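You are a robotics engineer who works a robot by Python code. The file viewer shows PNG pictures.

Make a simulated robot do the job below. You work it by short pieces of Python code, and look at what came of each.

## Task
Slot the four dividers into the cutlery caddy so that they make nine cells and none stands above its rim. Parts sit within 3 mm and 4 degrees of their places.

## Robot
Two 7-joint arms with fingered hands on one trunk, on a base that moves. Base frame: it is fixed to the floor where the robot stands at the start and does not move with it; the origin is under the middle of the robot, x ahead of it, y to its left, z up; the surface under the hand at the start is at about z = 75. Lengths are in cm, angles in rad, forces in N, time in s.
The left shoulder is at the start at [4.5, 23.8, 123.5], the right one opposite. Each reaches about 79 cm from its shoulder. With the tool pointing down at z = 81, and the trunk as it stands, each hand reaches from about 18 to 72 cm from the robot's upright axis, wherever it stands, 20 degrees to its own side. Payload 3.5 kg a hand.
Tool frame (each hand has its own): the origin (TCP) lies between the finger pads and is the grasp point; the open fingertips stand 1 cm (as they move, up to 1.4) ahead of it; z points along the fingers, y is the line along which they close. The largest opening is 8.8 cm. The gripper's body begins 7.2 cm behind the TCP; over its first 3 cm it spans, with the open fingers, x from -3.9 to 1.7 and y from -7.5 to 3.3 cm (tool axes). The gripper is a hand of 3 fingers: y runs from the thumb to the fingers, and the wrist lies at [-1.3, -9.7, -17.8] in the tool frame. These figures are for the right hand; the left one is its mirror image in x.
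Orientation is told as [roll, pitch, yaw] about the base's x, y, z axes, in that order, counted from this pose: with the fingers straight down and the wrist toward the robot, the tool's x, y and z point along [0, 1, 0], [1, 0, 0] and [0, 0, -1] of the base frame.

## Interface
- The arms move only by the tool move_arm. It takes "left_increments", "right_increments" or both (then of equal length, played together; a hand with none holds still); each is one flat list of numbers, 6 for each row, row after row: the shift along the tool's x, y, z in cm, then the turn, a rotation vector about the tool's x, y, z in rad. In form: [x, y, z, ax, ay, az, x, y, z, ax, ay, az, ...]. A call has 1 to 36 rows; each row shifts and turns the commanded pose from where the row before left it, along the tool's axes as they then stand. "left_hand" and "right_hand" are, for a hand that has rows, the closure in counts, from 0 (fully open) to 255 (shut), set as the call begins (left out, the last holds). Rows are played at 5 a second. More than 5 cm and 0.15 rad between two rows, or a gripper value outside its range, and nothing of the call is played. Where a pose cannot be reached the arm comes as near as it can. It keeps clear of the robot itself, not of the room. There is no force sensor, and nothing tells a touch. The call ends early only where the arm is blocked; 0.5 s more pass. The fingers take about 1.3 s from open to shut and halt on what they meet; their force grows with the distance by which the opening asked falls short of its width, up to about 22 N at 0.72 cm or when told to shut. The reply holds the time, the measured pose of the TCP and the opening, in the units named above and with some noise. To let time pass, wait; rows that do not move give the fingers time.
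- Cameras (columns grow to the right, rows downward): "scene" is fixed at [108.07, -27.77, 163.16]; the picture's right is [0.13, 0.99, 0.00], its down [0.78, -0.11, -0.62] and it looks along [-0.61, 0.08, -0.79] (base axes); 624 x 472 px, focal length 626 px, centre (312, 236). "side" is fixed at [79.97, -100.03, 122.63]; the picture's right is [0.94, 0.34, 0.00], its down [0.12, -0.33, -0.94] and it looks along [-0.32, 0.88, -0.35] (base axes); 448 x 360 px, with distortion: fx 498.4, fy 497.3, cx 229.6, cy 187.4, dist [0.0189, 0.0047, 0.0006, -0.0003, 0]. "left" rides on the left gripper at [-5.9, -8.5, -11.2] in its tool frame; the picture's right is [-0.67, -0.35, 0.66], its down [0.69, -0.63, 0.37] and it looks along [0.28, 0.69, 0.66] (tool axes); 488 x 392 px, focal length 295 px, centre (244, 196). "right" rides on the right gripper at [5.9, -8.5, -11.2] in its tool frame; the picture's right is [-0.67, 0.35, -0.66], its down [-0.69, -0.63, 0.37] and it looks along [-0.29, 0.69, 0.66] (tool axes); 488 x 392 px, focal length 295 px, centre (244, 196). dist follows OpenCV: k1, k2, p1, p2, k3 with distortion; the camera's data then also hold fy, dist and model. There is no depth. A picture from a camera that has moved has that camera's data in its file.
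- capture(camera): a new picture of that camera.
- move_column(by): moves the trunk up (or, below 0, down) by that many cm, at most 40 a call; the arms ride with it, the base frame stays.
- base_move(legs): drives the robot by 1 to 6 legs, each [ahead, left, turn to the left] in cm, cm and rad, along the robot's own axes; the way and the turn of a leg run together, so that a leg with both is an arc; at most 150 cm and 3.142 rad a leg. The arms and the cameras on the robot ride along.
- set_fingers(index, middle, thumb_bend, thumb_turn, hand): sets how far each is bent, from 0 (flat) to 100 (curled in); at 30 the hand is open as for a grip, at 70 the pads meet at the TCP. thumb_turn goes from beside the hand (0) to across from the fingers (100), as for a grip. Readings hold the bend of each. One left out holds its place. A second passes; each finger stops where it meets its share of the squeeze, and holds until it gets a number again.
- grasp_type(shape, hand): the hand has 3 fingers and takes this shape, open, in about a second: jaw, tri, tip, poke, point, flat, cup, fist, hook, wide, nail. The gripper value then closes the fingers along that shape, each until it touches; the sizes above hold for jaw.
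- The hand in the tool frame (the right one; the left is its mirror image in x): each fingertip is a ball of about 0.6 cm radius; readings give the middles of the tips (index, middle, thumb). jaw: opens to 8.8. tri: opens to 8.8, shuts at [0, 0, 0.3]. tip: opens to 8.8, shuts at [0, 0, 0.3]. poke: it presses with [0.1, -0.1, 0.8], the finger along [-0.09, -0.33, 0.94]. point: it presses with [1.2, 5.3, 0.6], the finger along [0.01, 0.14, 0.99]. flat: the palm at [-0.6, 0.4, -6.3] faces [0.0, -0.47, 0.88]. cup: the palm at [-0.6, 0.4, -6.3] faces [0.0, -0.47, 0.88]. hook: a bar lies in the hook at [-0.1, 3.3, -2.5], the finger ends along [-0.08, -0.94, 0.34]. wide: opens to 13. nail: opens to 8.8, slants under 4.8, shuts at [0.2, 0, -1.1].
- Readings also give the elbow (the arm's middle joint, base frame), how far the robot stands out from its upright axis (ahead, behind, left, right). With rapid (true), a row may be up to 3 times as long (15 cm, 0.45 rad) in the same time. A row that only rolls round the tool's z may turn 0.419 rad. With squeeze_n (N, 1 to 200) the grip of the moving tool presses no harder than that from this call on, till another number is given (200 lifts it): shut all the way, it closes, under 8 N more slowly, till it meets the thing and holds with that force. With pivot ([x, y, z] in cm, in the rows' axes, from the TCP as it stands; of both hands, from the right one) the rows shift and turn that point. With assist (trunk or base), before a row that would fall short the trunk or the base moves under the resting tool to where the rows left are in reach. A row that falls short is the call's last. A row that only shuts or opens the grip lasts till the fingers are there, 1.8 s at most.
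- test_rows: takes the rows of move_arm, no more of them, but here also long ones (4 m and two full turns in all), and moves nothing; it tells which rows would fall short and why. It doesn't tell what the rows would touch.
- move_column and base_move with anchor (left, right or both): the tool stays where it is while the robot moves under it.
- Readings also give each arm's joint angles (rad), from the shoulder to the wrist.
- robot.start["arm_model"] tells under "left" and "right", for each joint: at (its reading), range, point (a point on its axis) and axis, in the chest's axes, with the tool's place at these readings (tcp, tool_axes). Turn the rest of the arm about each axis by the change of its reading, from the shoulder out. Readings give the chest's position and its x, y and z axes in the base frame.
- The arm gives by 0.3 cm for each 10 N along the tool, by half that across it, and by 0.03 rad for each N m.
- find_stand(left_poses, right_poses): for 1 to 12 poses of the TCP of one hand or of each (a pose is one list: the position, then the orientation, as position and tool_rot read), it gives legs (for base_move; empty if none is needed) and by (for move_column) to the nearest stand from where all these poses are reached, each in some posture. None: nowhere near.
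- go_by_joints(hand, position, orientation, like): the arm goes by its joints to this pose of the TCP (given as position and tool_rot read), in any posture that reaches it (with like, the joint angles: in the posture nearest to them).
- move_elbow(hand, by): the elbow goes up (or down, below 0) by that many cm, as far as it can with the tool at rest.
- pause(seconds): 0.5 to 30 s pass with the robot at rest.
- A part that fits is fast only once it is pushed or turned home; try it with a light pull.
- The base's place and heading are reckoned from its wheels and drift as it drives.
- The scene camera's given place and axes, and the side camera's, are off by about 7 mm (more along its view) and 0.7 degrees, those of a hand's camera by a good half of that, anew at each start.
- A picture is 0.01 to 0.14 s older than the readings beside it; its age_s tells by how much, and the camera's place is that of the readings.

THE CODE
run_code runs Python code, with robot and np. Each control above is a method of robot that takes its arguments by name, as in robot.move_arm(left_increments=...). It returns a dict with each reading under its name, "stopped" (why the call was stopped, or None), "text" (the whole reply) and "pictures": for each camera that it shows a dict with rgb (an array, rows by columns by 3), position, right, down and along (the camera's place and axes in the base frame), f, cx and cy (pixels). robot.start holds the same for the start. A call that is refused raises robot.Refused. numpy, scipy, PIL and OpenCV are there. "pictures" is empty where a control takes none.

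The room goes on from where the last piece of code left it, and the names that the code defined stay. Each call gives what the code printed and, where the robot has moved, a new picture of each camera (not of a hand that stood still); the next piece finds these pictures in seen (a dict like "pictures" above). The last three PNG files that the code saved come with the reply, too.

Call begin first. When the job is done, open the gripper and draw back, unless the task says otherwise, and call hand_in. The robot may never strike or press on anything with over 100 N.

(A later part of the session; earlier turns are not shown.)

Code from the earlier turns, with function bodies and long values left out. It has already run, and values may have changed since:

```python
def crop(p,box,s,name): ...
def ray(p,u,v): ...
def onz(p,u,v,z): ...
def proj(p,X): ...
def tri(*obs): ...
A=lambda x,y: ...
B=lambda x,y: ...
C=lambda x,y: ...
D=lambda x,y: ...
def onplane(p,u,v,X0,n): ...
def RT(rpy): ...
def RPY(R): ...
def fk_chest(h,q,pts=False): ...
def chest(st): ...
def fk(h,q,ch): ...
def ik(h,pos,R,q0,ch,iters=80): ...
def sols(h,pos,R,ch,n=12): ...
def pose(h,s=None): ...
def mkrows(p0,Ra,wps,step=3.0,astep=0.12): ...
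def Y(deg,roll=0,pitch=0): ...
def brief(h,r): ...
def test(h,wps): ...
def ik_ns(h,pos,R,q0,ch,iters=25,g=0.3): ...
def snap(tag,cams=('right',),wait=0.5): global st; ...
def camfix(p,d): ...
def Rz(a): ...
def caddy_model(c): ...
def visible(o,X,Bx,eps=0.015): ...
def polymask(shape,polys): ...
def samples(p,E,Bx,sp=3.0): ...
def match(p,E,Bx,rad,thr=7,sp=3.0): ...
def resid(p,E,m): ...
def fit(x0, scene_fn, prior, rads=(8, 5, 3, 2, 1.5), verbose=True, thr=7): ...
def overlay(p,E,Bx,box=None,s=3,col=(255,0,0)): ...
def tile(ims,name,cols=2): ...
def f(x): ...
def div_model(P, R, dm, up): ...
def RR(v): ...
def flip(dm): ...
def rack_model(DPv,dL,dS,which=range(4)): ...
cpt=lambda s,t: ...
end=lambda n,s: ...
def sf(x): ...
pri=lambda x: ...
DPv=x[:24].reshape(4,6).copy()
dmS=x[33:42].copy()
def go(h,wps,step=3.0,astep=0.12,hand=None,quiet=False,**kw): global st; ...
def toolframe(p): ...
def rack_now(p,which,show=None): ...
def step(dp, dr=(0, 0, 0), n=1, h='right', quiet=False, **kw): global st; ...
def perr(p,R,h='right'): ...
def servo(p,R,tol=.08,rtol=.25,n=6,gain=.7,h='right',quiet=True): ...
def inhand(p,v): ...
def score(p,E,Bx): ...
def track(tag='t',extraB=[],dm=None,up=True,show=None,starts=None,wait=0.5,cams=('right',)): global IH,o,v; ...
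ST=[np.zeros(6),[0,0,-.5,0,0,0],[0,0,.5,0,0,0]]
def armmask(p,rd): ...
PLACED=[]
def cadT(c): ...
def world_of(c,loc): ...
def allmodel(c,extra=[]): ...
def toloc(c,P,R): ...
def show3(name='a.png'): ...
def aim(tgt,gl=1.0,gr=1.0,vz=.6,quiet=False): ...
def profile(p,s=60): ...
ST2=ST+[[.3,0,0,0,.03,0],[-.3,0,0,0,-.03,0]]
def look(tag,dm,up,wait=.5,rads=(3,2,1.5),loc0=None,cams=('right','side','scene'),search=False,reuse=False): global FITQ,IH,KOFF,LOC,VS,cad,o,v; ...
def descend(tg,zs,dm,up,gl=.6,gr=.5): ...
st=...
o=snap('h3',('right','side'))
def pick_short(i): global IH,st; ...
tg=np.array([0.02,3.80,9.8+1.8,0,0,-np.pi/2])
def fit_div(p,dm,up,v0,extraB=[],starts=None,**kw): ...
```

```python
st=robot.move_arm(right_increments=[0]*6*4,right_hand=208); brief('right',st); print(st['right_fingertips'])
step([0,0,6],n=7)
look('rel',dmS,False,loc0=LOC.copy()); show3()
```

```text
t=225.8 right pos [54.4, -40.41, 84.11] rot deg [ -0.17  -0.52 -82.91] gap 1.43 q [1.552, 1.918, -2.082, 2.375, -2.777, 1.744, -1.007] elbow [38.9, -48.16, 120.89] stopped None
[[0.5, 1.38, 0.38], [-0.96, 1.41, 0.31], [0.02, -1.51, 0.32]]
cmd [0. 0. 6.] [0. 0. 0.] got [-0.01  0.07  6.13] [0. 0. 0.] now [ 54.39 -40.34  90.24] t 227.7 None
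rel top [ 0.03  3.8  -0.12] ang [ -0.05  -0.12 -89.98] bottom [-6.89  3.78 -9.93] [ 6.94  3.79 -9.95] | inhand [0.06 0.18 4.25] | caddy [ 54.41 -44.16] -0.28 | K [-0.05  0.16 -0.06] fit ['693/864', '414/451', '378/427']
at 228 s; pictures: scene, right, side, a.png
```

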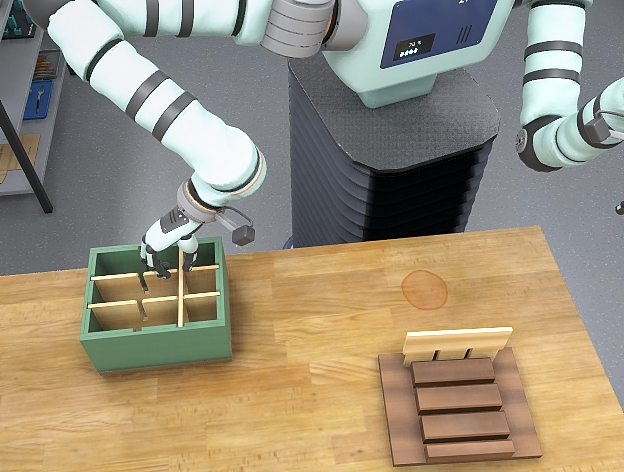

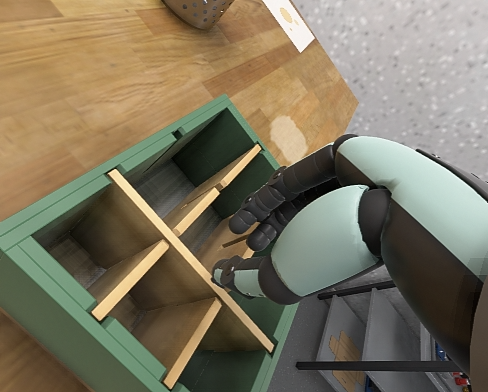

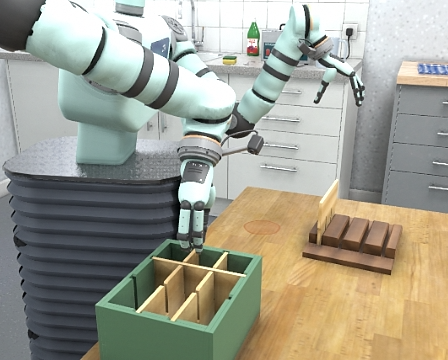

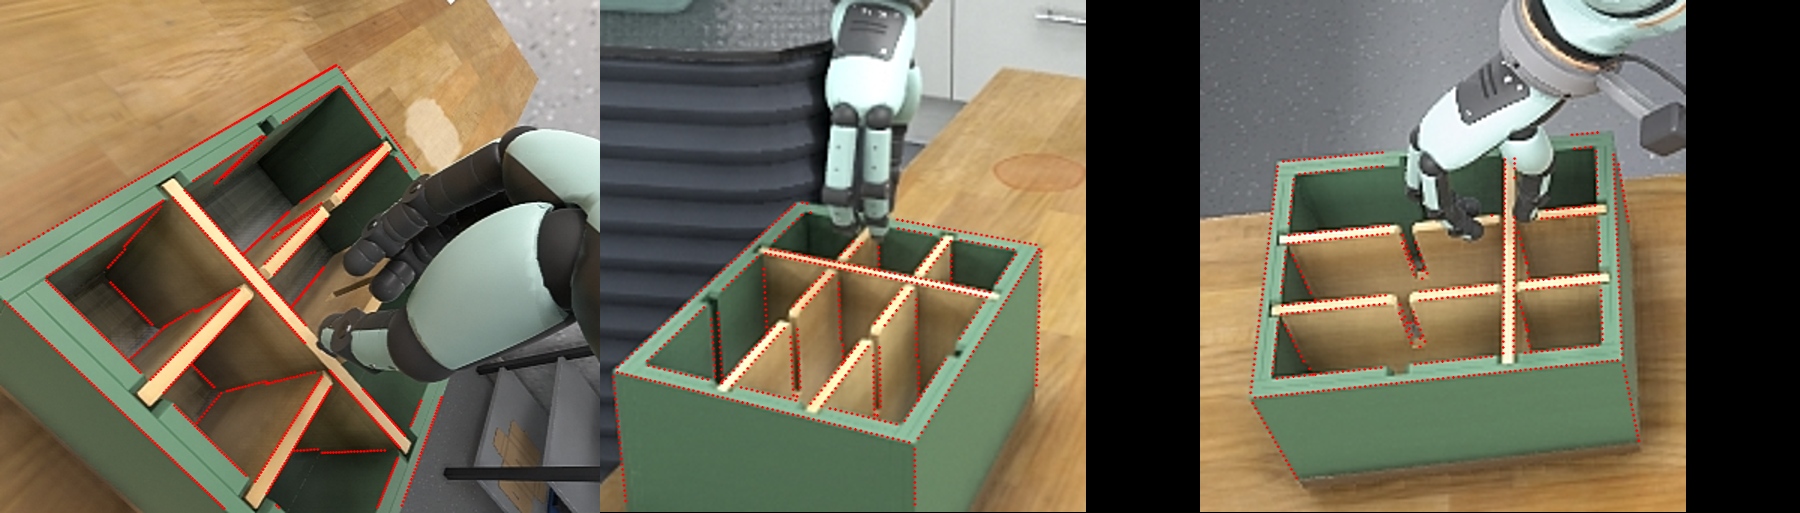

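```python
PLACED.append((LOC.copy(),dmS,False))
G=DPv[0,:3]+[-.25,-.05,0]
wp=[([56,-40,97.5],Y(-88)),([62,-32,98],Y(-80)),([68,-18,98],Y(-45)),(G+[0,0,10],Y(-3.7)),(G+[0,0,2.5],Y(-3.7))]
test('right',wp+[(G+[0,0,-1.8],Y(-3.7)),(G+[0,0,12],Y(-3.7)),([68,-18,98],Y(-45)),([62,-34,98],Y(-80)),([54.4,-46.4,97.5],Y(-83)),([54.4,-46.4,84],Y(-83))])
go('right',wp[:3],step=3,hand=200)
go('right',wp[3:],step=2)
o=snap('h1',('right','side'))
c_=DPv[0,:3]; RB=[(c_+Rz(-.065)@np.array([s*1.4,0,-8.55]),Rz(-.065),np.array([1.0,6,1.2])) for s in(-1,1)]
v=fit_div(o['right'],dmS,False,DPv[0]+[-.25,-.1,.1,0,0,0],RB,starts=ST2,show='a.png'); IH=inhand(o['right'],v); print(v[:3],np.degrees(v[3:]),IH[0],st['right_fingertips'])
```

```text
every row is in reach
right fingertips at the last pose, as now bent (base frame): [[55.1, -47.9, 83.5], [53.6, -48.0, 83.6], [54.2, -45.0, 83.6]]
t=231.2 right pos [68.11, -18.14, 97.96] rot deg [ -0.23   0.   -45.15] gap 1.65 q [1.864, 1.421, -1.663, 2.19, -2.601, 2.061, -1.637] elbow [51.54, -38.5, 123.18] stopped None
t=234.1 right pos [66.98, -1.05, 87.74] rot deg [-0.11  0.   -3.72] gap 1.65 q [1.682, 0.979, -1.672, 2.094, -2.787, 1.669, -1.665] elbow [58.03, -28.31, 116.82] stopped None
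score 153 of 177
[67.16 -1.24 85.7 ] [ 0.1   0.3  -3.82] [-0.18  0.19  2.07] [[0.46, 1.48, 0.41], [-0.98, 1.49, 0.24], [0.03, -1.6, 0.32]]
at 235 s; pictures: scene, right, side, a.png
```

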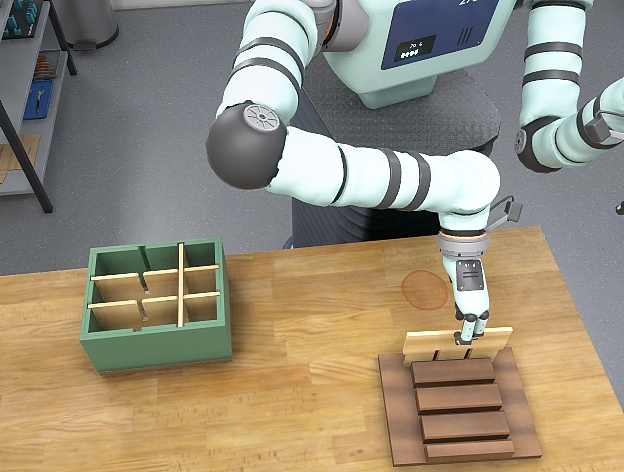

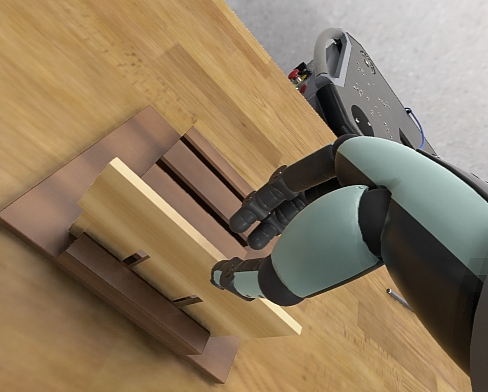

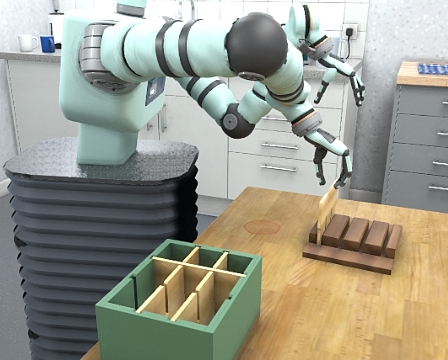

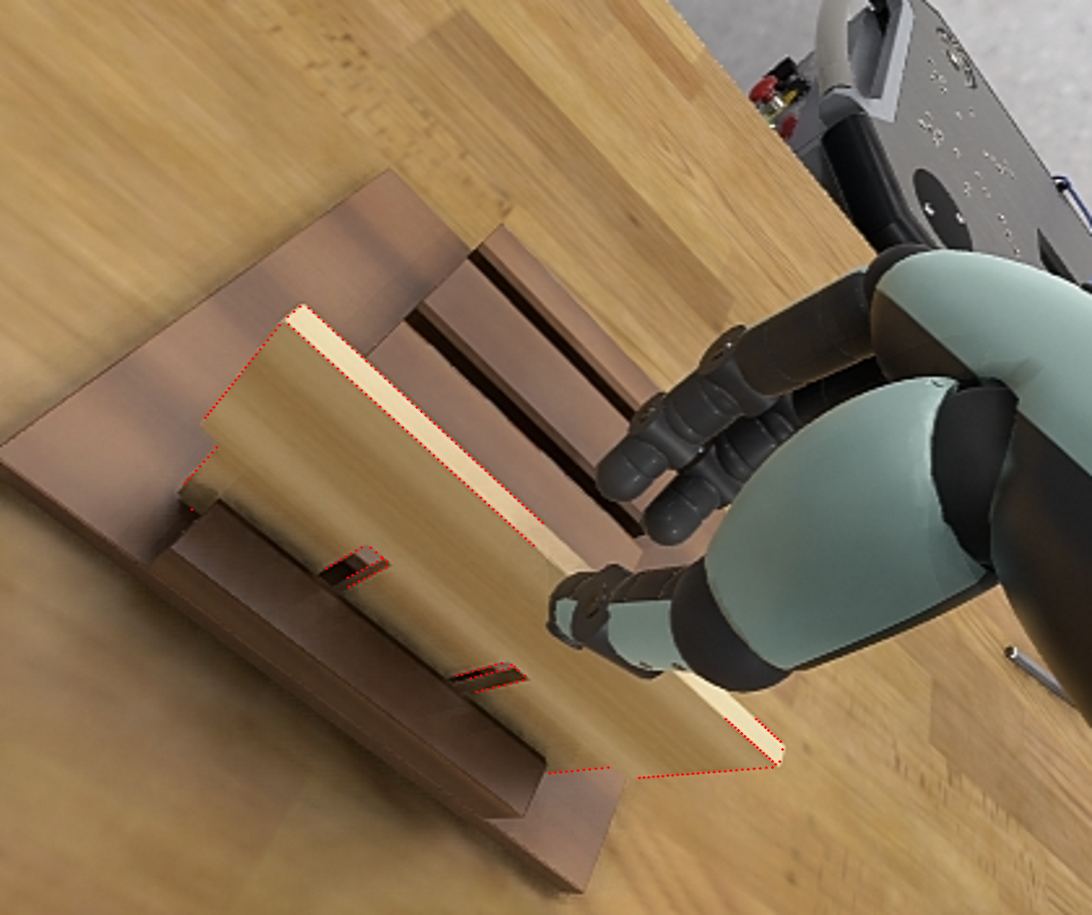

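```python
pick_short(0)
```

```text
cmd [ 0.09  0.02 -1.7 ] [0. 0. 0.] got [ 0.12  0.1  -1.62] [ 0.01  0.11 -0.  ] now [67.1  -0.95 86.15] t 235.7 None
score 168 of 194
a div [67.25 -1.26 85.71] [ 0.13  0.24 -3.75] inhand [-0.27  0.15  0.49] [0.35 0.13 0.03] [[0.46, 1.48, 0.41], [-0.98, 1.49, 0.24], [0.03, -1.6, 0.32]]
cmd [ 0.02 -0.04 -2.09] [0. 0. 0.] got [ 0.08 -0.22 -1.91] [-0.11  0.12 -0.  ] now [67.2  -1.2  84.29] t 237.4 None
score 174 of 202
b div [67.3  -1.18 85.71] [ 0.13  0.17 -3.72] inhand [ 0.02  0.09 -1.4 ] [ 0.29  0.13 -0.  ] [[0.46, 1.48, 0.41], [-0.98, 1.49, 0.24], [0.03, -1.6, 0.32]]
t=240.0 right pos [67.21, -1.2, 84.31] rot deg [ 0.   -0.11 -3.72] gap 0.0 q [1.621, 0.932, -1.723, 2.039, -2.847, 1.613, -1.602] elbow [58.24, -27.14, 114.98] stopped None
score 170 of 203
cl div [67.61 -1.19 85.72] [ 0.21  2.15 -3.25] inhand [ 0.04  0.4  -1.41] [ 2.26  0.2  -0.48] [[0.6, 0.52, 0.41], [-0.91, 0.74, 0.26], [-0.07, -0.87, 0.3]]
cmd [0.  0.  1.5] [0. 0. 0.] got [0.01 0.1  1.42] [0. 0. 0.] now [67.22 -1.1  85.73] t 241.8 None
score 184 of 215
up div [67.45 -1.25 87.19] [-0.49  1.99 -2.78] inhand [-0.13  0.22 -1.46] [ 2.1  -0.5  -0.94] [[0.6, 0.52, 0.41], [-0.91, 0.74, 0.26], [-0.07, -0.87, 0.3]]
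at 242 s; pictures: scene, right, side, a.png
```

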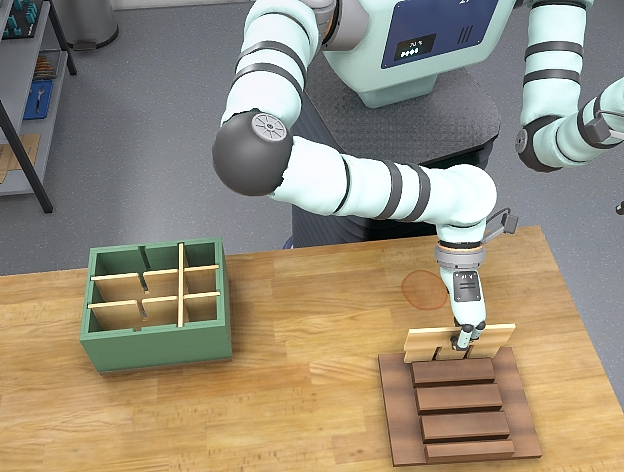

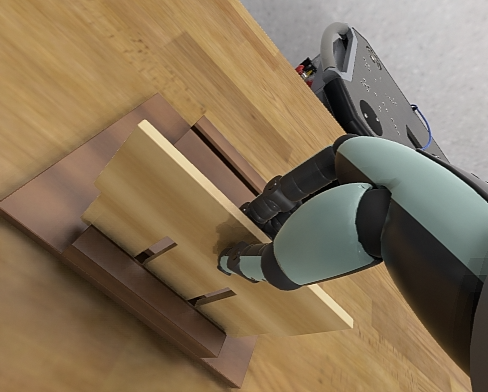

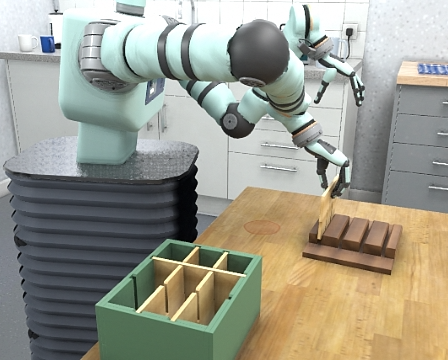

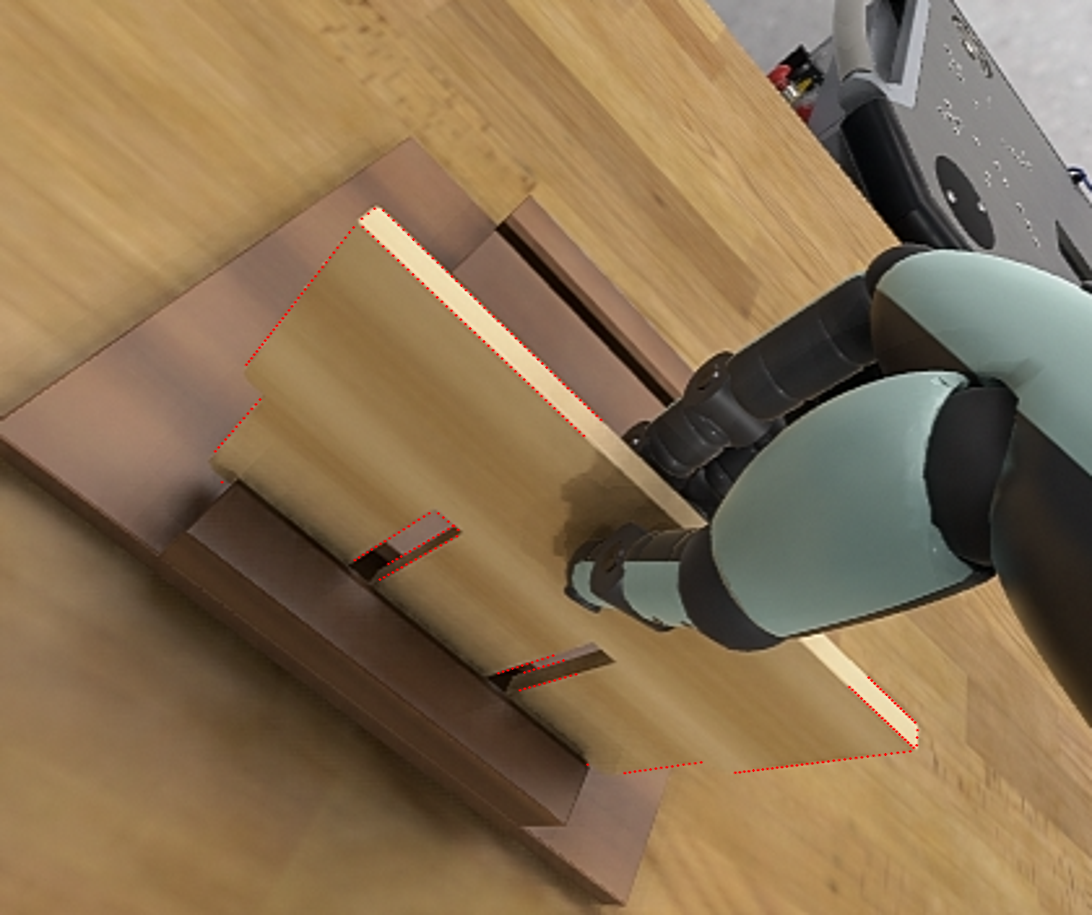

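```python
step([0,0,3],n=5); track('up',[],dmS,False,starts=ST)
assert IH[0][2]<-1.0
step([0,0,9],n=11); track('up',[],dmS,False,starts=ST)
assert IH[0][2]<-1.0
for w in [([68,-18,98],Y(-45)),([62,-34,98],Y(-80)),([54.4,-46.4,97.7],Y(-90))]:
    go('right',[w],step=1.5,astep=.07); track('mv',[],dmS,False,starts=ST,wait=0)
    assert IH[0][2]<-1.0
KOFF=np.array([.05,.2,0])
look('c0',dmS,False,search=True); show3()
```

```text
cmd [0. 0. 3.] [0. 0. 0.] got [0.01 0.06 2.92] [0. 0. 0.] now [67.25 -1.05 88.65] t 243.7 None
score 215 of 260
up div [67.5  -1.14 90.06] [-0.28  2.67 -1.27] inhand [-0.06  0.25 -1.41] [ 2.78 -0.33 -2.45] [[0.6, 0.52, 0.41], [-0.91, 0.74, 0.26], [-0.07, -0.87, 0.3]]
cmd [0. 0. 9.] [0. 0. 0.] got [-0.09 -0.06  9.  ] [0. 0. 0.] now [67.17 -1.12 97.65] t 246.9 None
score 225 of 259
up div [67.46 -1.26 99.13] [-0.43  2.71 -0.94] inhand [-0.12  0.31 -1.5 ] [ 2.81 -0.5  -2.78] [[0.6, 0.52, 0.41], [-0.91, 0.74, 0.26], [-0.07, -0.87, 0.3]]
t=250.2 right pos [68.1, -18.21, 98.11] rot deg [ -0.17   0.11 -44.81] gap 0.0 q [1.915, 1.422, -1.73, 2.19, -2.567, 2.011, -1.611] elbow [51.45, -38.38, 124.02] stopped None
score 217 of 257
mv div [ 68.3  -18.54  99.58] [ -0.43   2.43 -42.28] inhand [-0.1   0.37 -1.47] [ 2.3  -0.32 -2.52] [[0.6, 0.52, 0.41], [-0.91, 0.74, 0.26], [-0.07, -0.87, 0.3]]
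t=253.1 right pos [61.89, -33.85, 97.72] rot deg [  0.11   0.23 -79.81] gap 0.0 q [1.89, 1.841, -1.812, 2.274, -2.63, 2.239, -1.522] elbow [41.09, -46.59, 123.27] stopped None
score 232 of 257
mv div [ 62.19 -34.22  99.22] [ -0.     2.6  -77.14] inhand [ 0.23  0.42 -1.5 ] [ 2.37 -0.18 -2.66] [[0.6, 0.52, 0.41], [-0.91, 0.74, 0.26], [-0.07, -0.87, 0.3]]
t=255.6 right pos [54.33, -46.34, 97.84] rot deg [  0.06  -0.17 -90.3 ] gap 0.0 q [1.642, 2.299, -1.677, 2.323, -2.625, 2.08, -1.642] elbow [28.19, -49.31, 122.82] stopped None
score 234 of 256
mv div [ 54.58 -46.51  99.31] [ -0.23   2.36 -87.74] inhand [ 0.25  0.17 -1.46] [ 2.53 -0.34 -2.56] [[0.6, 0.52, 0.41], [-0.91, 0.74, 0.26], [-0.07, -0.87, 0.3]]
score 242 of 261
search [[0.05, 0.2, 0.25], [0.05, 0.45, 0.0], [0.05, 0.45, 0.25]] [-1462.07 -1382.53 -1358.56]
c0 top [ 0.24 -2.23 13.21] ang [ -1.11   2.52 -88.66] bottom [-6.87 -1.97  3.53] [ 6.95 -1.65  3.26] | inhand [ 0.27  0.28 -1.39] | caddy [ 54.42 -44.15] -0.31 | K [0.11 0.21 0.1 ] fit ['697/796', '450/528', '480/548']
at 256 s; pictures: scene, right, side, a.png
```

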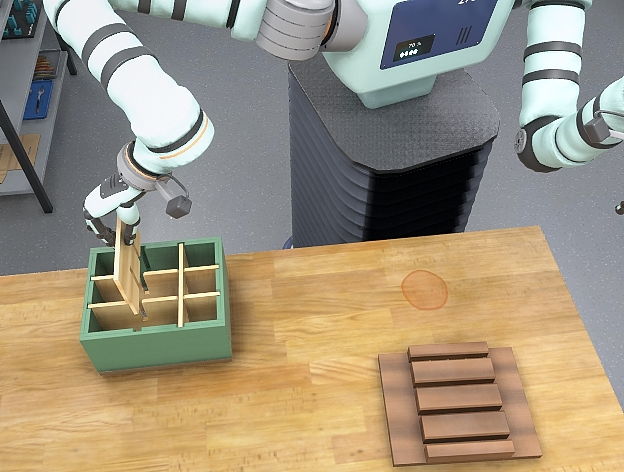

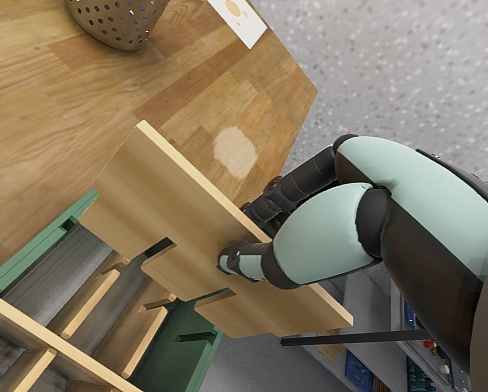

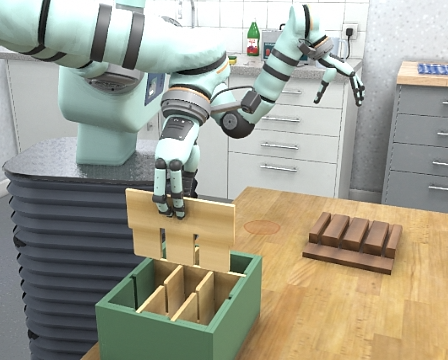

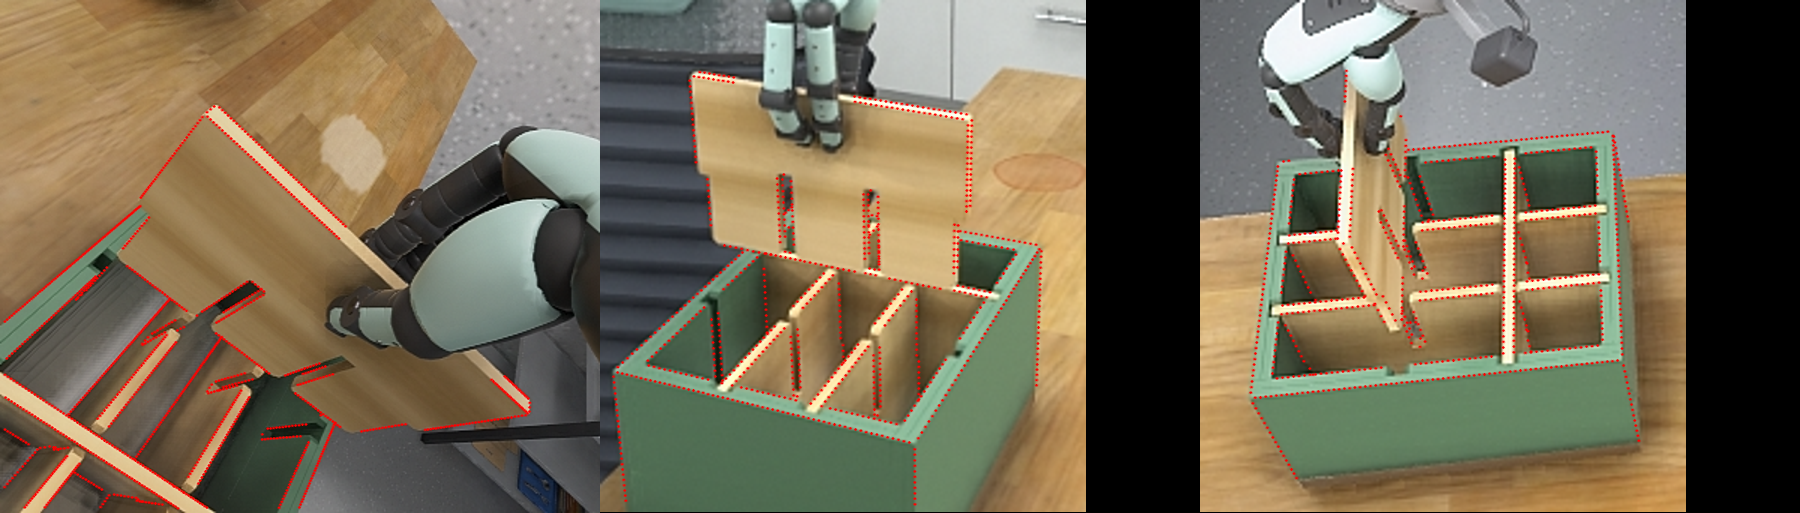

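```python
tg=np.array([0.02,-2.23,9.8+1.8,0,0,-np.pi/2])
aim(tg); look('c1',dmS,False)
descend(tg,[10.4],dmS,False,.9,.8)
```

```text
cmd [-0.19 -0.05 -1.62] [-2.51 -1.12 -1.32] got [-0.17 -0.03 -1.58] [-2.26 -1.34 -1.4 ] now [ 54.1  -46.35  96.21] t 257.1 None
score 243 of 261
c1 top [ 0.01 -2.23 11.6 ] ang [  0.18   0.47 -90.17] bottom [-6.87 -2.13  1.75] [ 6.96 -2.17  1.79] | inhand [ 0.28  0.37 -1.42] | caddy [ 54.42 -44.15] -0.31 | K [0.09 0.27 0.01] fit ['655/783', '416/486', '474/543']
score 241 of 260
z10.4 top [-0.08 -2.33 10.4 ] ang [  0.22  -0.12 -89.63] bottom [-6.95 -2.4   0.55] [ 6.88 -2.31  0.6 ] | inhand [ 0.1   0.38 -1.37] | caddy [ 54.42 -44.15] -0.31 | K [0.12 0.23 0.14] fit ['669/798', '395/464', '456/526']
at 259 s; pictures: scene, right, side, a.png
```

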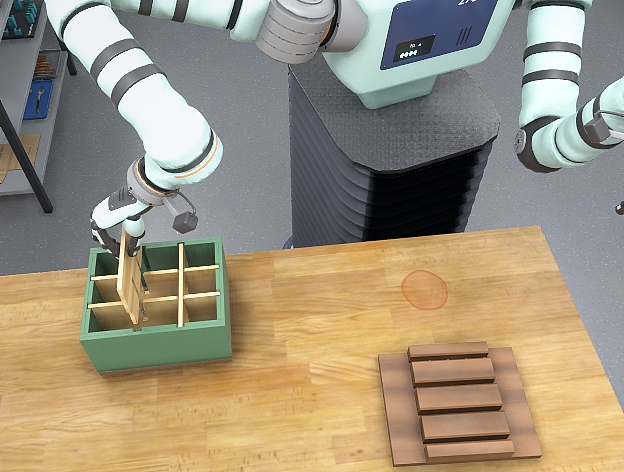

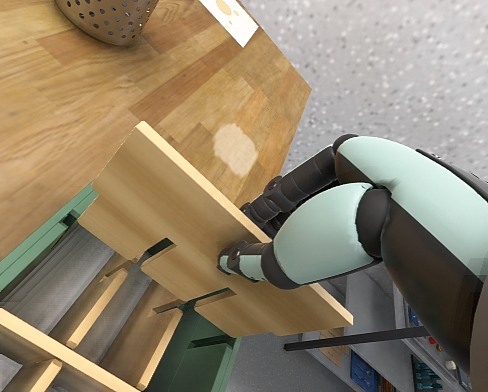

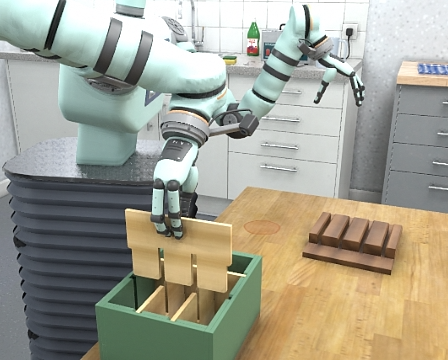

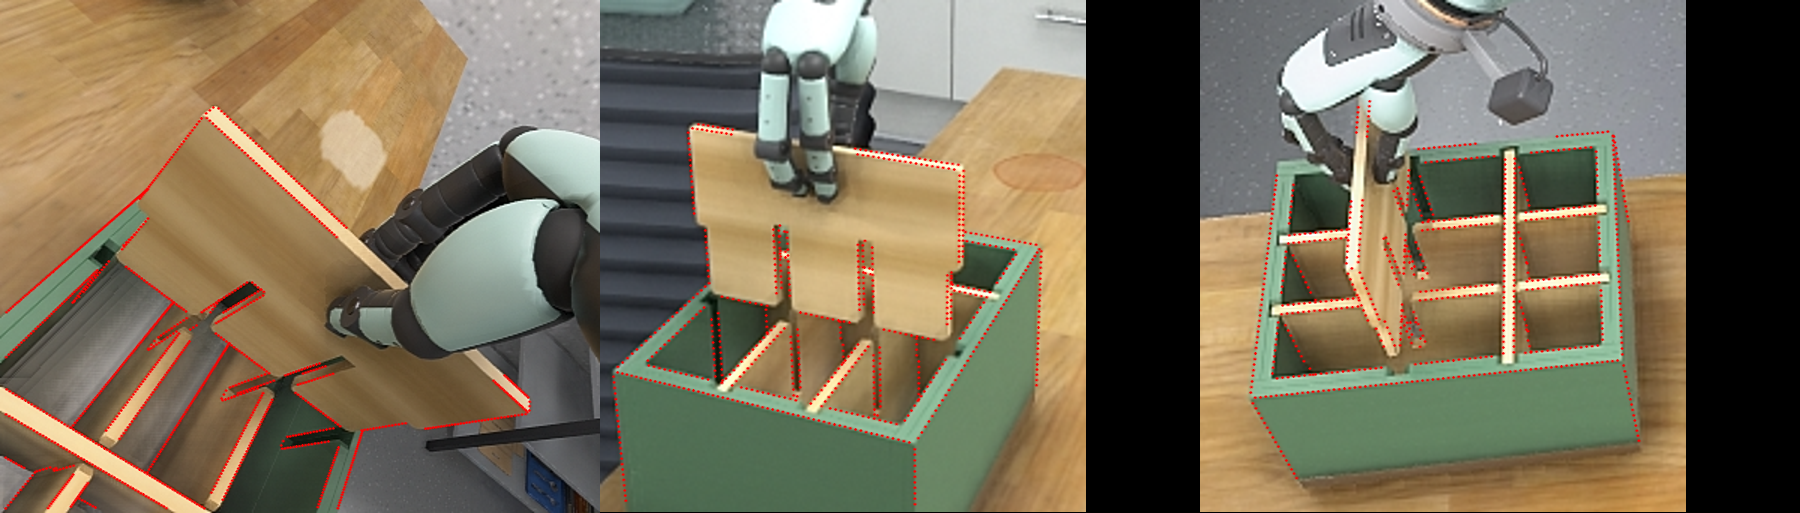

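```python
descend(tg,[10.05,9.0,7.7,6.2,5.0,3.8,2.4,1.2],dmS,False); brief('right',st)
```

```text
score 234 of 255
z10.05 top [-0.09 -2.21 10.13] ang [  1.32  -1.14 -88.16] bottom [-6.77 -2.62  0.15] [ 7.05 -2.18  0.47] | inhand [ 0.    0.25 -1.54] | caddy [ 54.42 -44.15] -0.3 | K [0.1  0.23 0.02] fit ['677/796', '391/463', '458/526']
score 221 of 255
z9.0 top [-0.05 -2.14  8.95] ang [  0.82  -0.62 -89.78] bottom [-6.82 -2.27 -0.97] [ 7.01 -2.22 -0.78] | inhand [ 0.17  0.22 -1.55] | caddy [ 54.42 -44.15] -0.3 | K [-0.03  0.18 -0.01] fit ['675/822', '382/447', '427/496']
score 211 of 250
z7.7 top [-0.   -2.16  7.75] ang [  0.22  -0.56 -90.15] bottom [-6.88 -2.24 -2.1 ] [ 6.95 -2.27 -2.05] | inhand [ 0.12  0.24 -1.57] | caddy [ 54.42 -44.15] -0.3 | K [ 0.05  0.16 -0.02] fit ['659/834', '360/416', '412/471']
score 199 of 226
z6.2 top [ 0.01 -2.23  6.17] ang [  0.22   0.07 -90.08] bottom [-6.86 -2.21 -3.68] [ 6.96 -2.23 -3.63] | inhand [ 0.15  0.28 -1.52] | caddy [ 54.41 -44.15] -0.29 | K [-0.01  0.15 -0.04] fit ['717/896', '337/400', '380/432']
score 181 of 208
z5.0 top [-0.07 -2.17  4.95] ang [  0.3   -0.25 -90.  ] bottom [-6.93 -2.21 -4.91] [ 6.9  -2.21 -4.84] | inhand [ 0.16  0.16 -1.5 ] | caddy [ 54.41 -44.16] -0.28 | K [ 0.09  0.2  -0.  ] fit ['762/930', '327/385', '365/416']
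score 168 of 187
z3.8 top [-0.04 -2.26  3.82] ang [  0.09  -0.1  -90.16] bottom [-6.94 -2.26 -6.02] [ 6.89 -2.3  -5.99] | inhand [ 0.17  0.22 -1.6 ] | caddy [ 54.41 -44.16] -0.27 | K [ 0.08  0.16 -0.12] fit ['751/936', '322/374', '347/392']
score 149 of 173
z2.4 top [ 0.   -2.43  2.43] ang [  0.07   2.72 -89.99] bottom [-6.9  -1.97 -7.39] [ 6.93 -1.96 -7.38] | inhand [ 0.18  0.48 -1.38] | caddy [ 54.41 -44.16] -0.27 | K [0.11 0.26 0.01] fit ['747/949', '345/387', '335/376']
STOP: off track
t=270.6 right pos [54.12, -46.4, 87.1] rot deg [ -0.46  -1.6  -92.65] gap 0.0 q [1.417, 2.082, -1.873, 2.272, -2.637, 1.737, -1.148] elbow [34.66, -48.63, 122.31] stopped None
at 271 s; pictures: scene, right, side, a.png
```

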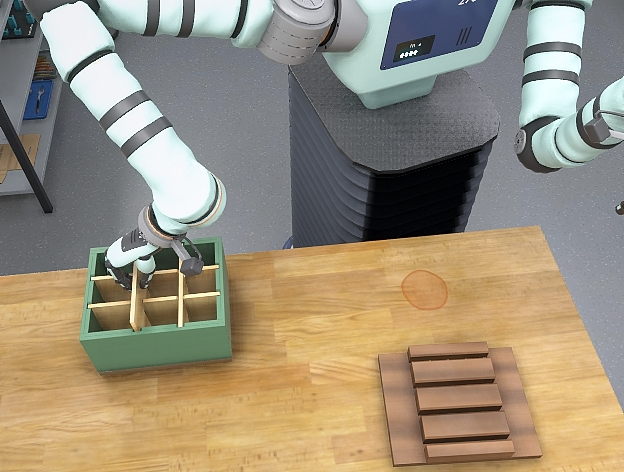

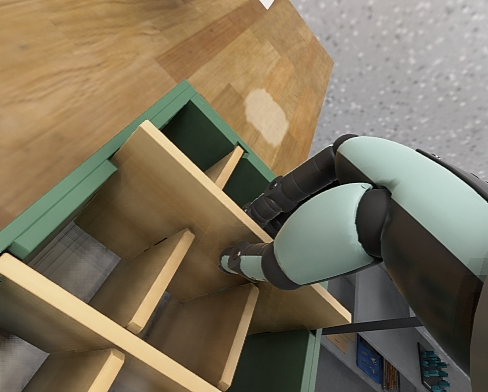

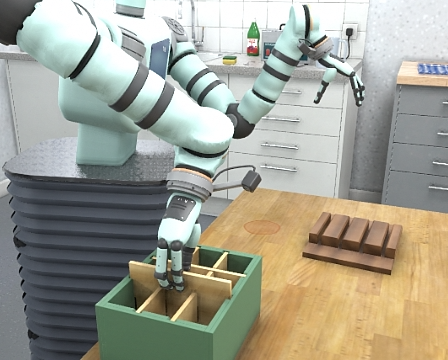

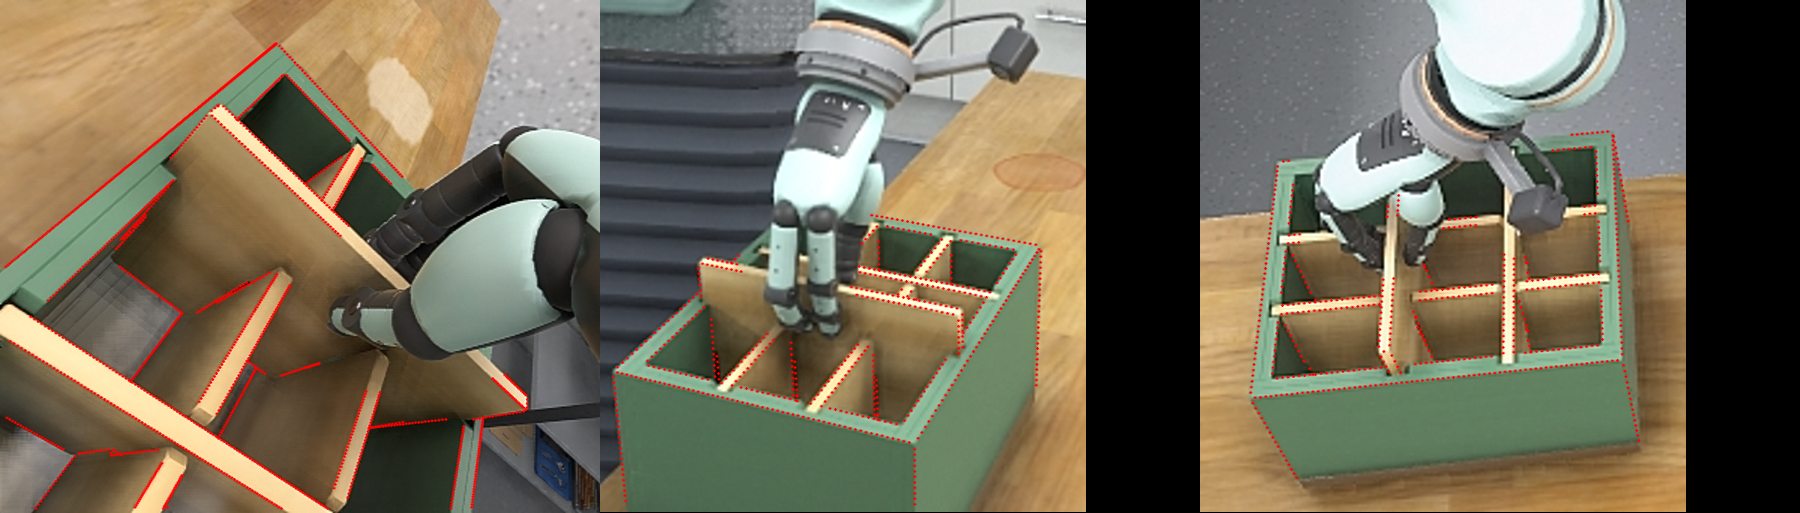

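```python
step([0,.12,-.1],[np.radians(-1.2),0,0],n=2); look('fix',dmS,False)
descend(tg,[1.7,1.0,.4],dmS,False,.6,.3); print(st['right_fingertips'])
```

```text
cmd [ 0.    0.12 -0.1 ] [-1.2  0.   0. ] got [ 0.15  0.01 -0.25] [-1.38 -0.17  0.41] now [ 54.27 -46.39  86.85] t 271.2 None
score 144 of 172
fix top [ 0.07 -2.34  2.32] ang [ -0.18   0.95 -90.08] bottom [-6.88 -2.16 -7.48] [ 6.95 -2.18 -7.52] | inhand [ 0.15  0.43 -1.59] | caddy [ 54.41 -44.16] -0.28 | K [ 0.04  0.25 -0.07] fit ['735/952', '340/380', '328/369']
score 138 of 158
z1.7 top [ 0.01 -2.16  1.69] ang [ -0.09  -0.03 -90.04] bottom [-6.92 -2.16 -8.13] [ 6.91 -2.17 -8.15] | inhand [ 0.14  0.29 -1.49] | caddy [ 54.41 -44.16] -0.27 | K [-0.03  0.14 -0.  ] fit ['755/971', '343/378', '321/358']
score 122 of 152
z1.0 top [-0.03 -2.17  1.03] ang [  0.62  -0.11 -89.85] bottom [-6.84 -2.21 -8.87] [ 6.99 -2.17 -8.72] | inhand [ 0.17  0.24 -1.44] | caddy [ 54.41 -44.16] -0.27 | K [-0.02  0.11 -0.04] fit ['788/1001', '341/376', '319/353']
score 111 of 144
z0.4 top [ 0.01 -2.24  0.44] ang [  0.47  -0.01 -89.68] bottom [-6.82 -2.28 -9.44] [ 7.01 -2.2  -9.33] | inhand [ 0.3   0.36 -1.58] | caddy [ 54.41 -44.16] -0.26 | K [ 0.    0.15 -0.07] fit ['673/1014', '339/369', '304/342']
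[[0.64, 0.62, 0.42], [-0.93, 0.79, 0.37], [0.0, -0.72, 0.37]]
at 275 s; pictures: scene, right, side, a.png
```

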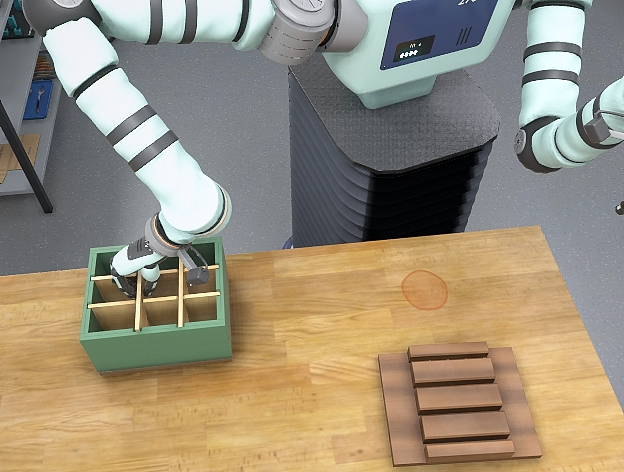

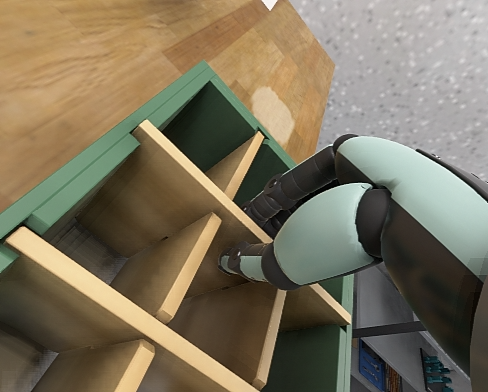

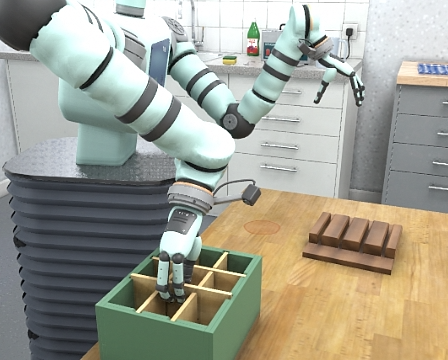

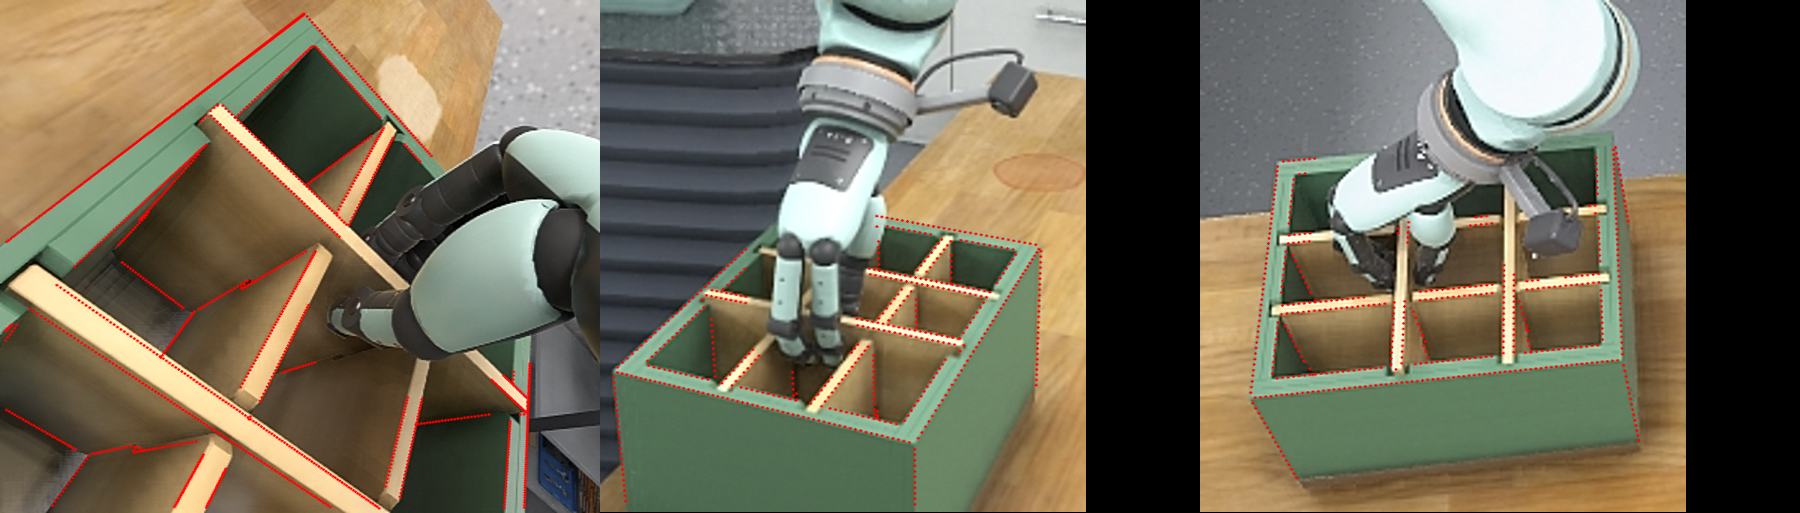

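```python
step([0,0,-(LOC[2]+.3)],n=3); look('s1',dmS,False,rads=(5,3,2,1.5)); show3(); print(st['right_fingertips'])
```

```text
cmd [ 0.    0.   -0.74] [0. 0. 0.] got [ 0.15 -0.02 -0.72] [-0.   -0.11  0.12] now [ 54.26 -46.28  84.27] t 276.3 None
score 106 of 188
s1 top [ 0.77 -2.09 -0.06] ang [ -0.88  -0.37 -90.82] bottom [-6.29 -2.05 -9.77] [ 7.54 -2.25 -9.99] | inhand [ 0.82  0.35 -1.83] | caddy [ 54.41 -44.16] -0.27 | K [ 0.1   0.32 -0.1 ] fit ['818/1049', '318/385', '292/336']
[[0.66, 0.71, 0.48], [-0.93, 0.79, 0.37], [0.0, -0.72, 0.37]]
at 277 s; pictures: scene, right, side, a.png
```

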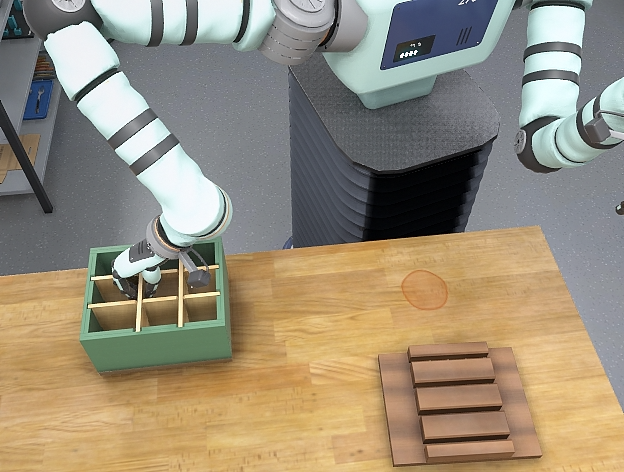

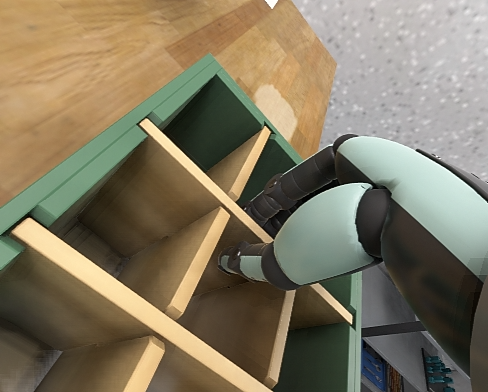

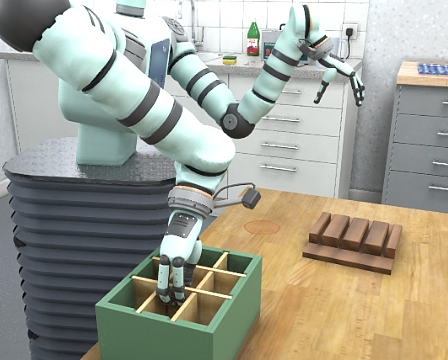

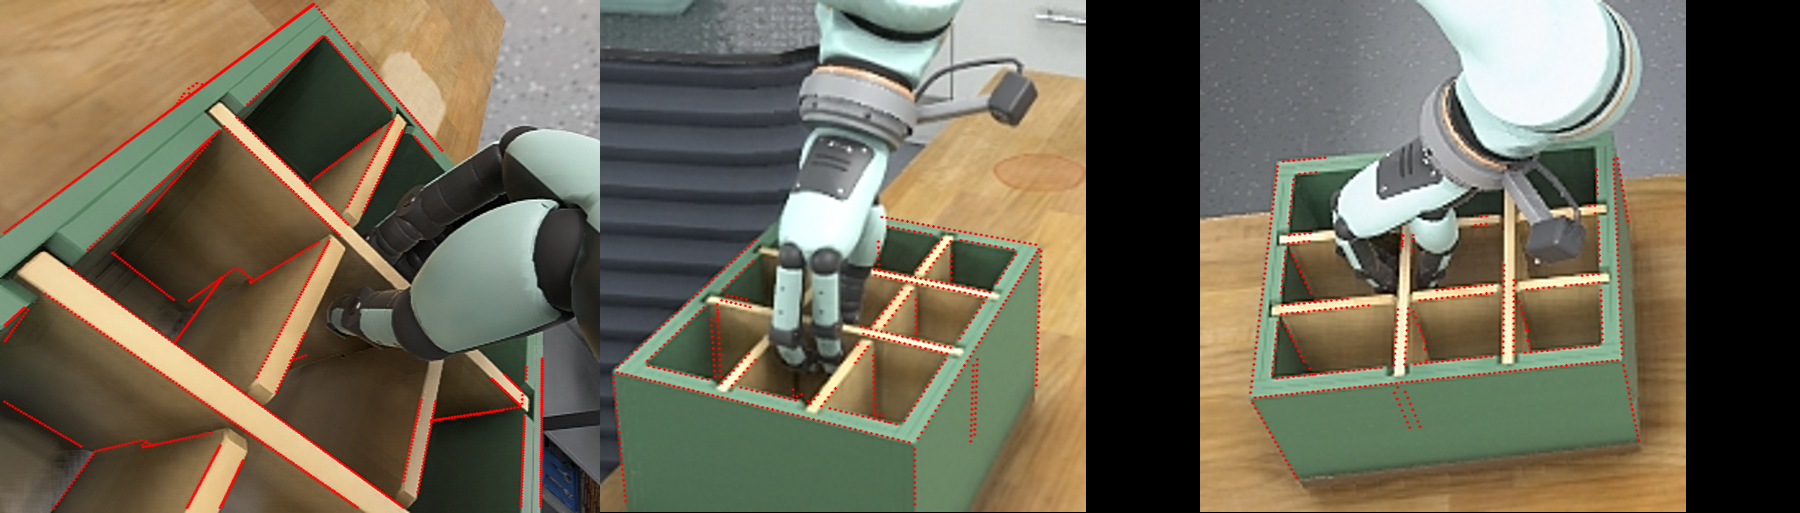

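```python
st=robot.move_arm(right_increments=[0]*6*4,right_hand=208); brief('right',st)
step([0,0,6],n=7)
look('rel',dmS,False,loc0=np.array([0.02,-2.2,-.12,0,0,-np.pi/2])); PLACED.append((LOC.copy(),dmS,False))
FV=[]
wps=[([54,-47,98],Y(-92,0,8)),([52,-43,99],Y(-95,0,20)),([56,-42,99],Y(-135,0,15))]
test('right',wps)
for w in wps:
    go('right',[w]); FV.append(snap('fin')['right'])
tile([p['rgb'] for p in FV],'a.png',3)
```

```text
t=278.8 right pos [54.26, -46.21, 84.29] rot deg [ -0.23  -2.98 -92.36] gap 1.35 q [1.361, 1.995, -1.911, 2.251, -2.686, 1.695, -1.028] elbow [36.68, -48.66, 121.64] stopped None
cmd [0. 0. 6.] [0. 0. 0.] got [0.18 0.02 6.01] [-0.    0.    0.11] now [ 54.44 -46.19  90.3 ] t 280.7 None
rel top [ 0.08 -2.2  -0.11] ang [ -0.05   0.13 -90.  ] bottom [-6.84 -2.18 -9.93] [ 6.99 -2.18 -9.94] | inhand [0.07 0.08 4.42] | caddy [ 54.41 -44.16] -0.27 | K [0.05 0.16 0.08] fit ['696/885', '388/428', '360/404']
every row is in reach
right fingertips at the last pose, as now bent (base frame): [[55.5, -43.3, 98.3], [54.5, -42.3, 98.4], [57.1, -41.0, 99.1]]
t=282.2 right pos [54.06, -47.12, 97.81] rot deg [ -0.06   7.96 -92.19] gap 1.35 q [1.616, 2.36, -1.658, 2.243, -2.421, 1.927, -1.663] elbow [26.28, -49.09, 123.0] stopped None
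t=283.5 right pos [52.03, -42.85, 99.09] rot deg [ -0.17  19.71 -94.94] gap 1.35 q [1.717, 2.442, -1.639, 2.293, -2.227, 1.963, -1.676] elbow [23.72, -49.21, 121.98] stopped None
t=285.5 right pos [55.88, -41.97, 98.99] rot deg [  -0.11   14.78 -135.45] gap 1.35 q [1.707, 2.169, -1.634, 2.103, -2.222, 2.239, -1.066] elbow [32.1, -49.73, 122.62] stopped None
at 286 s; pictures: scene, right, side, a.png
```

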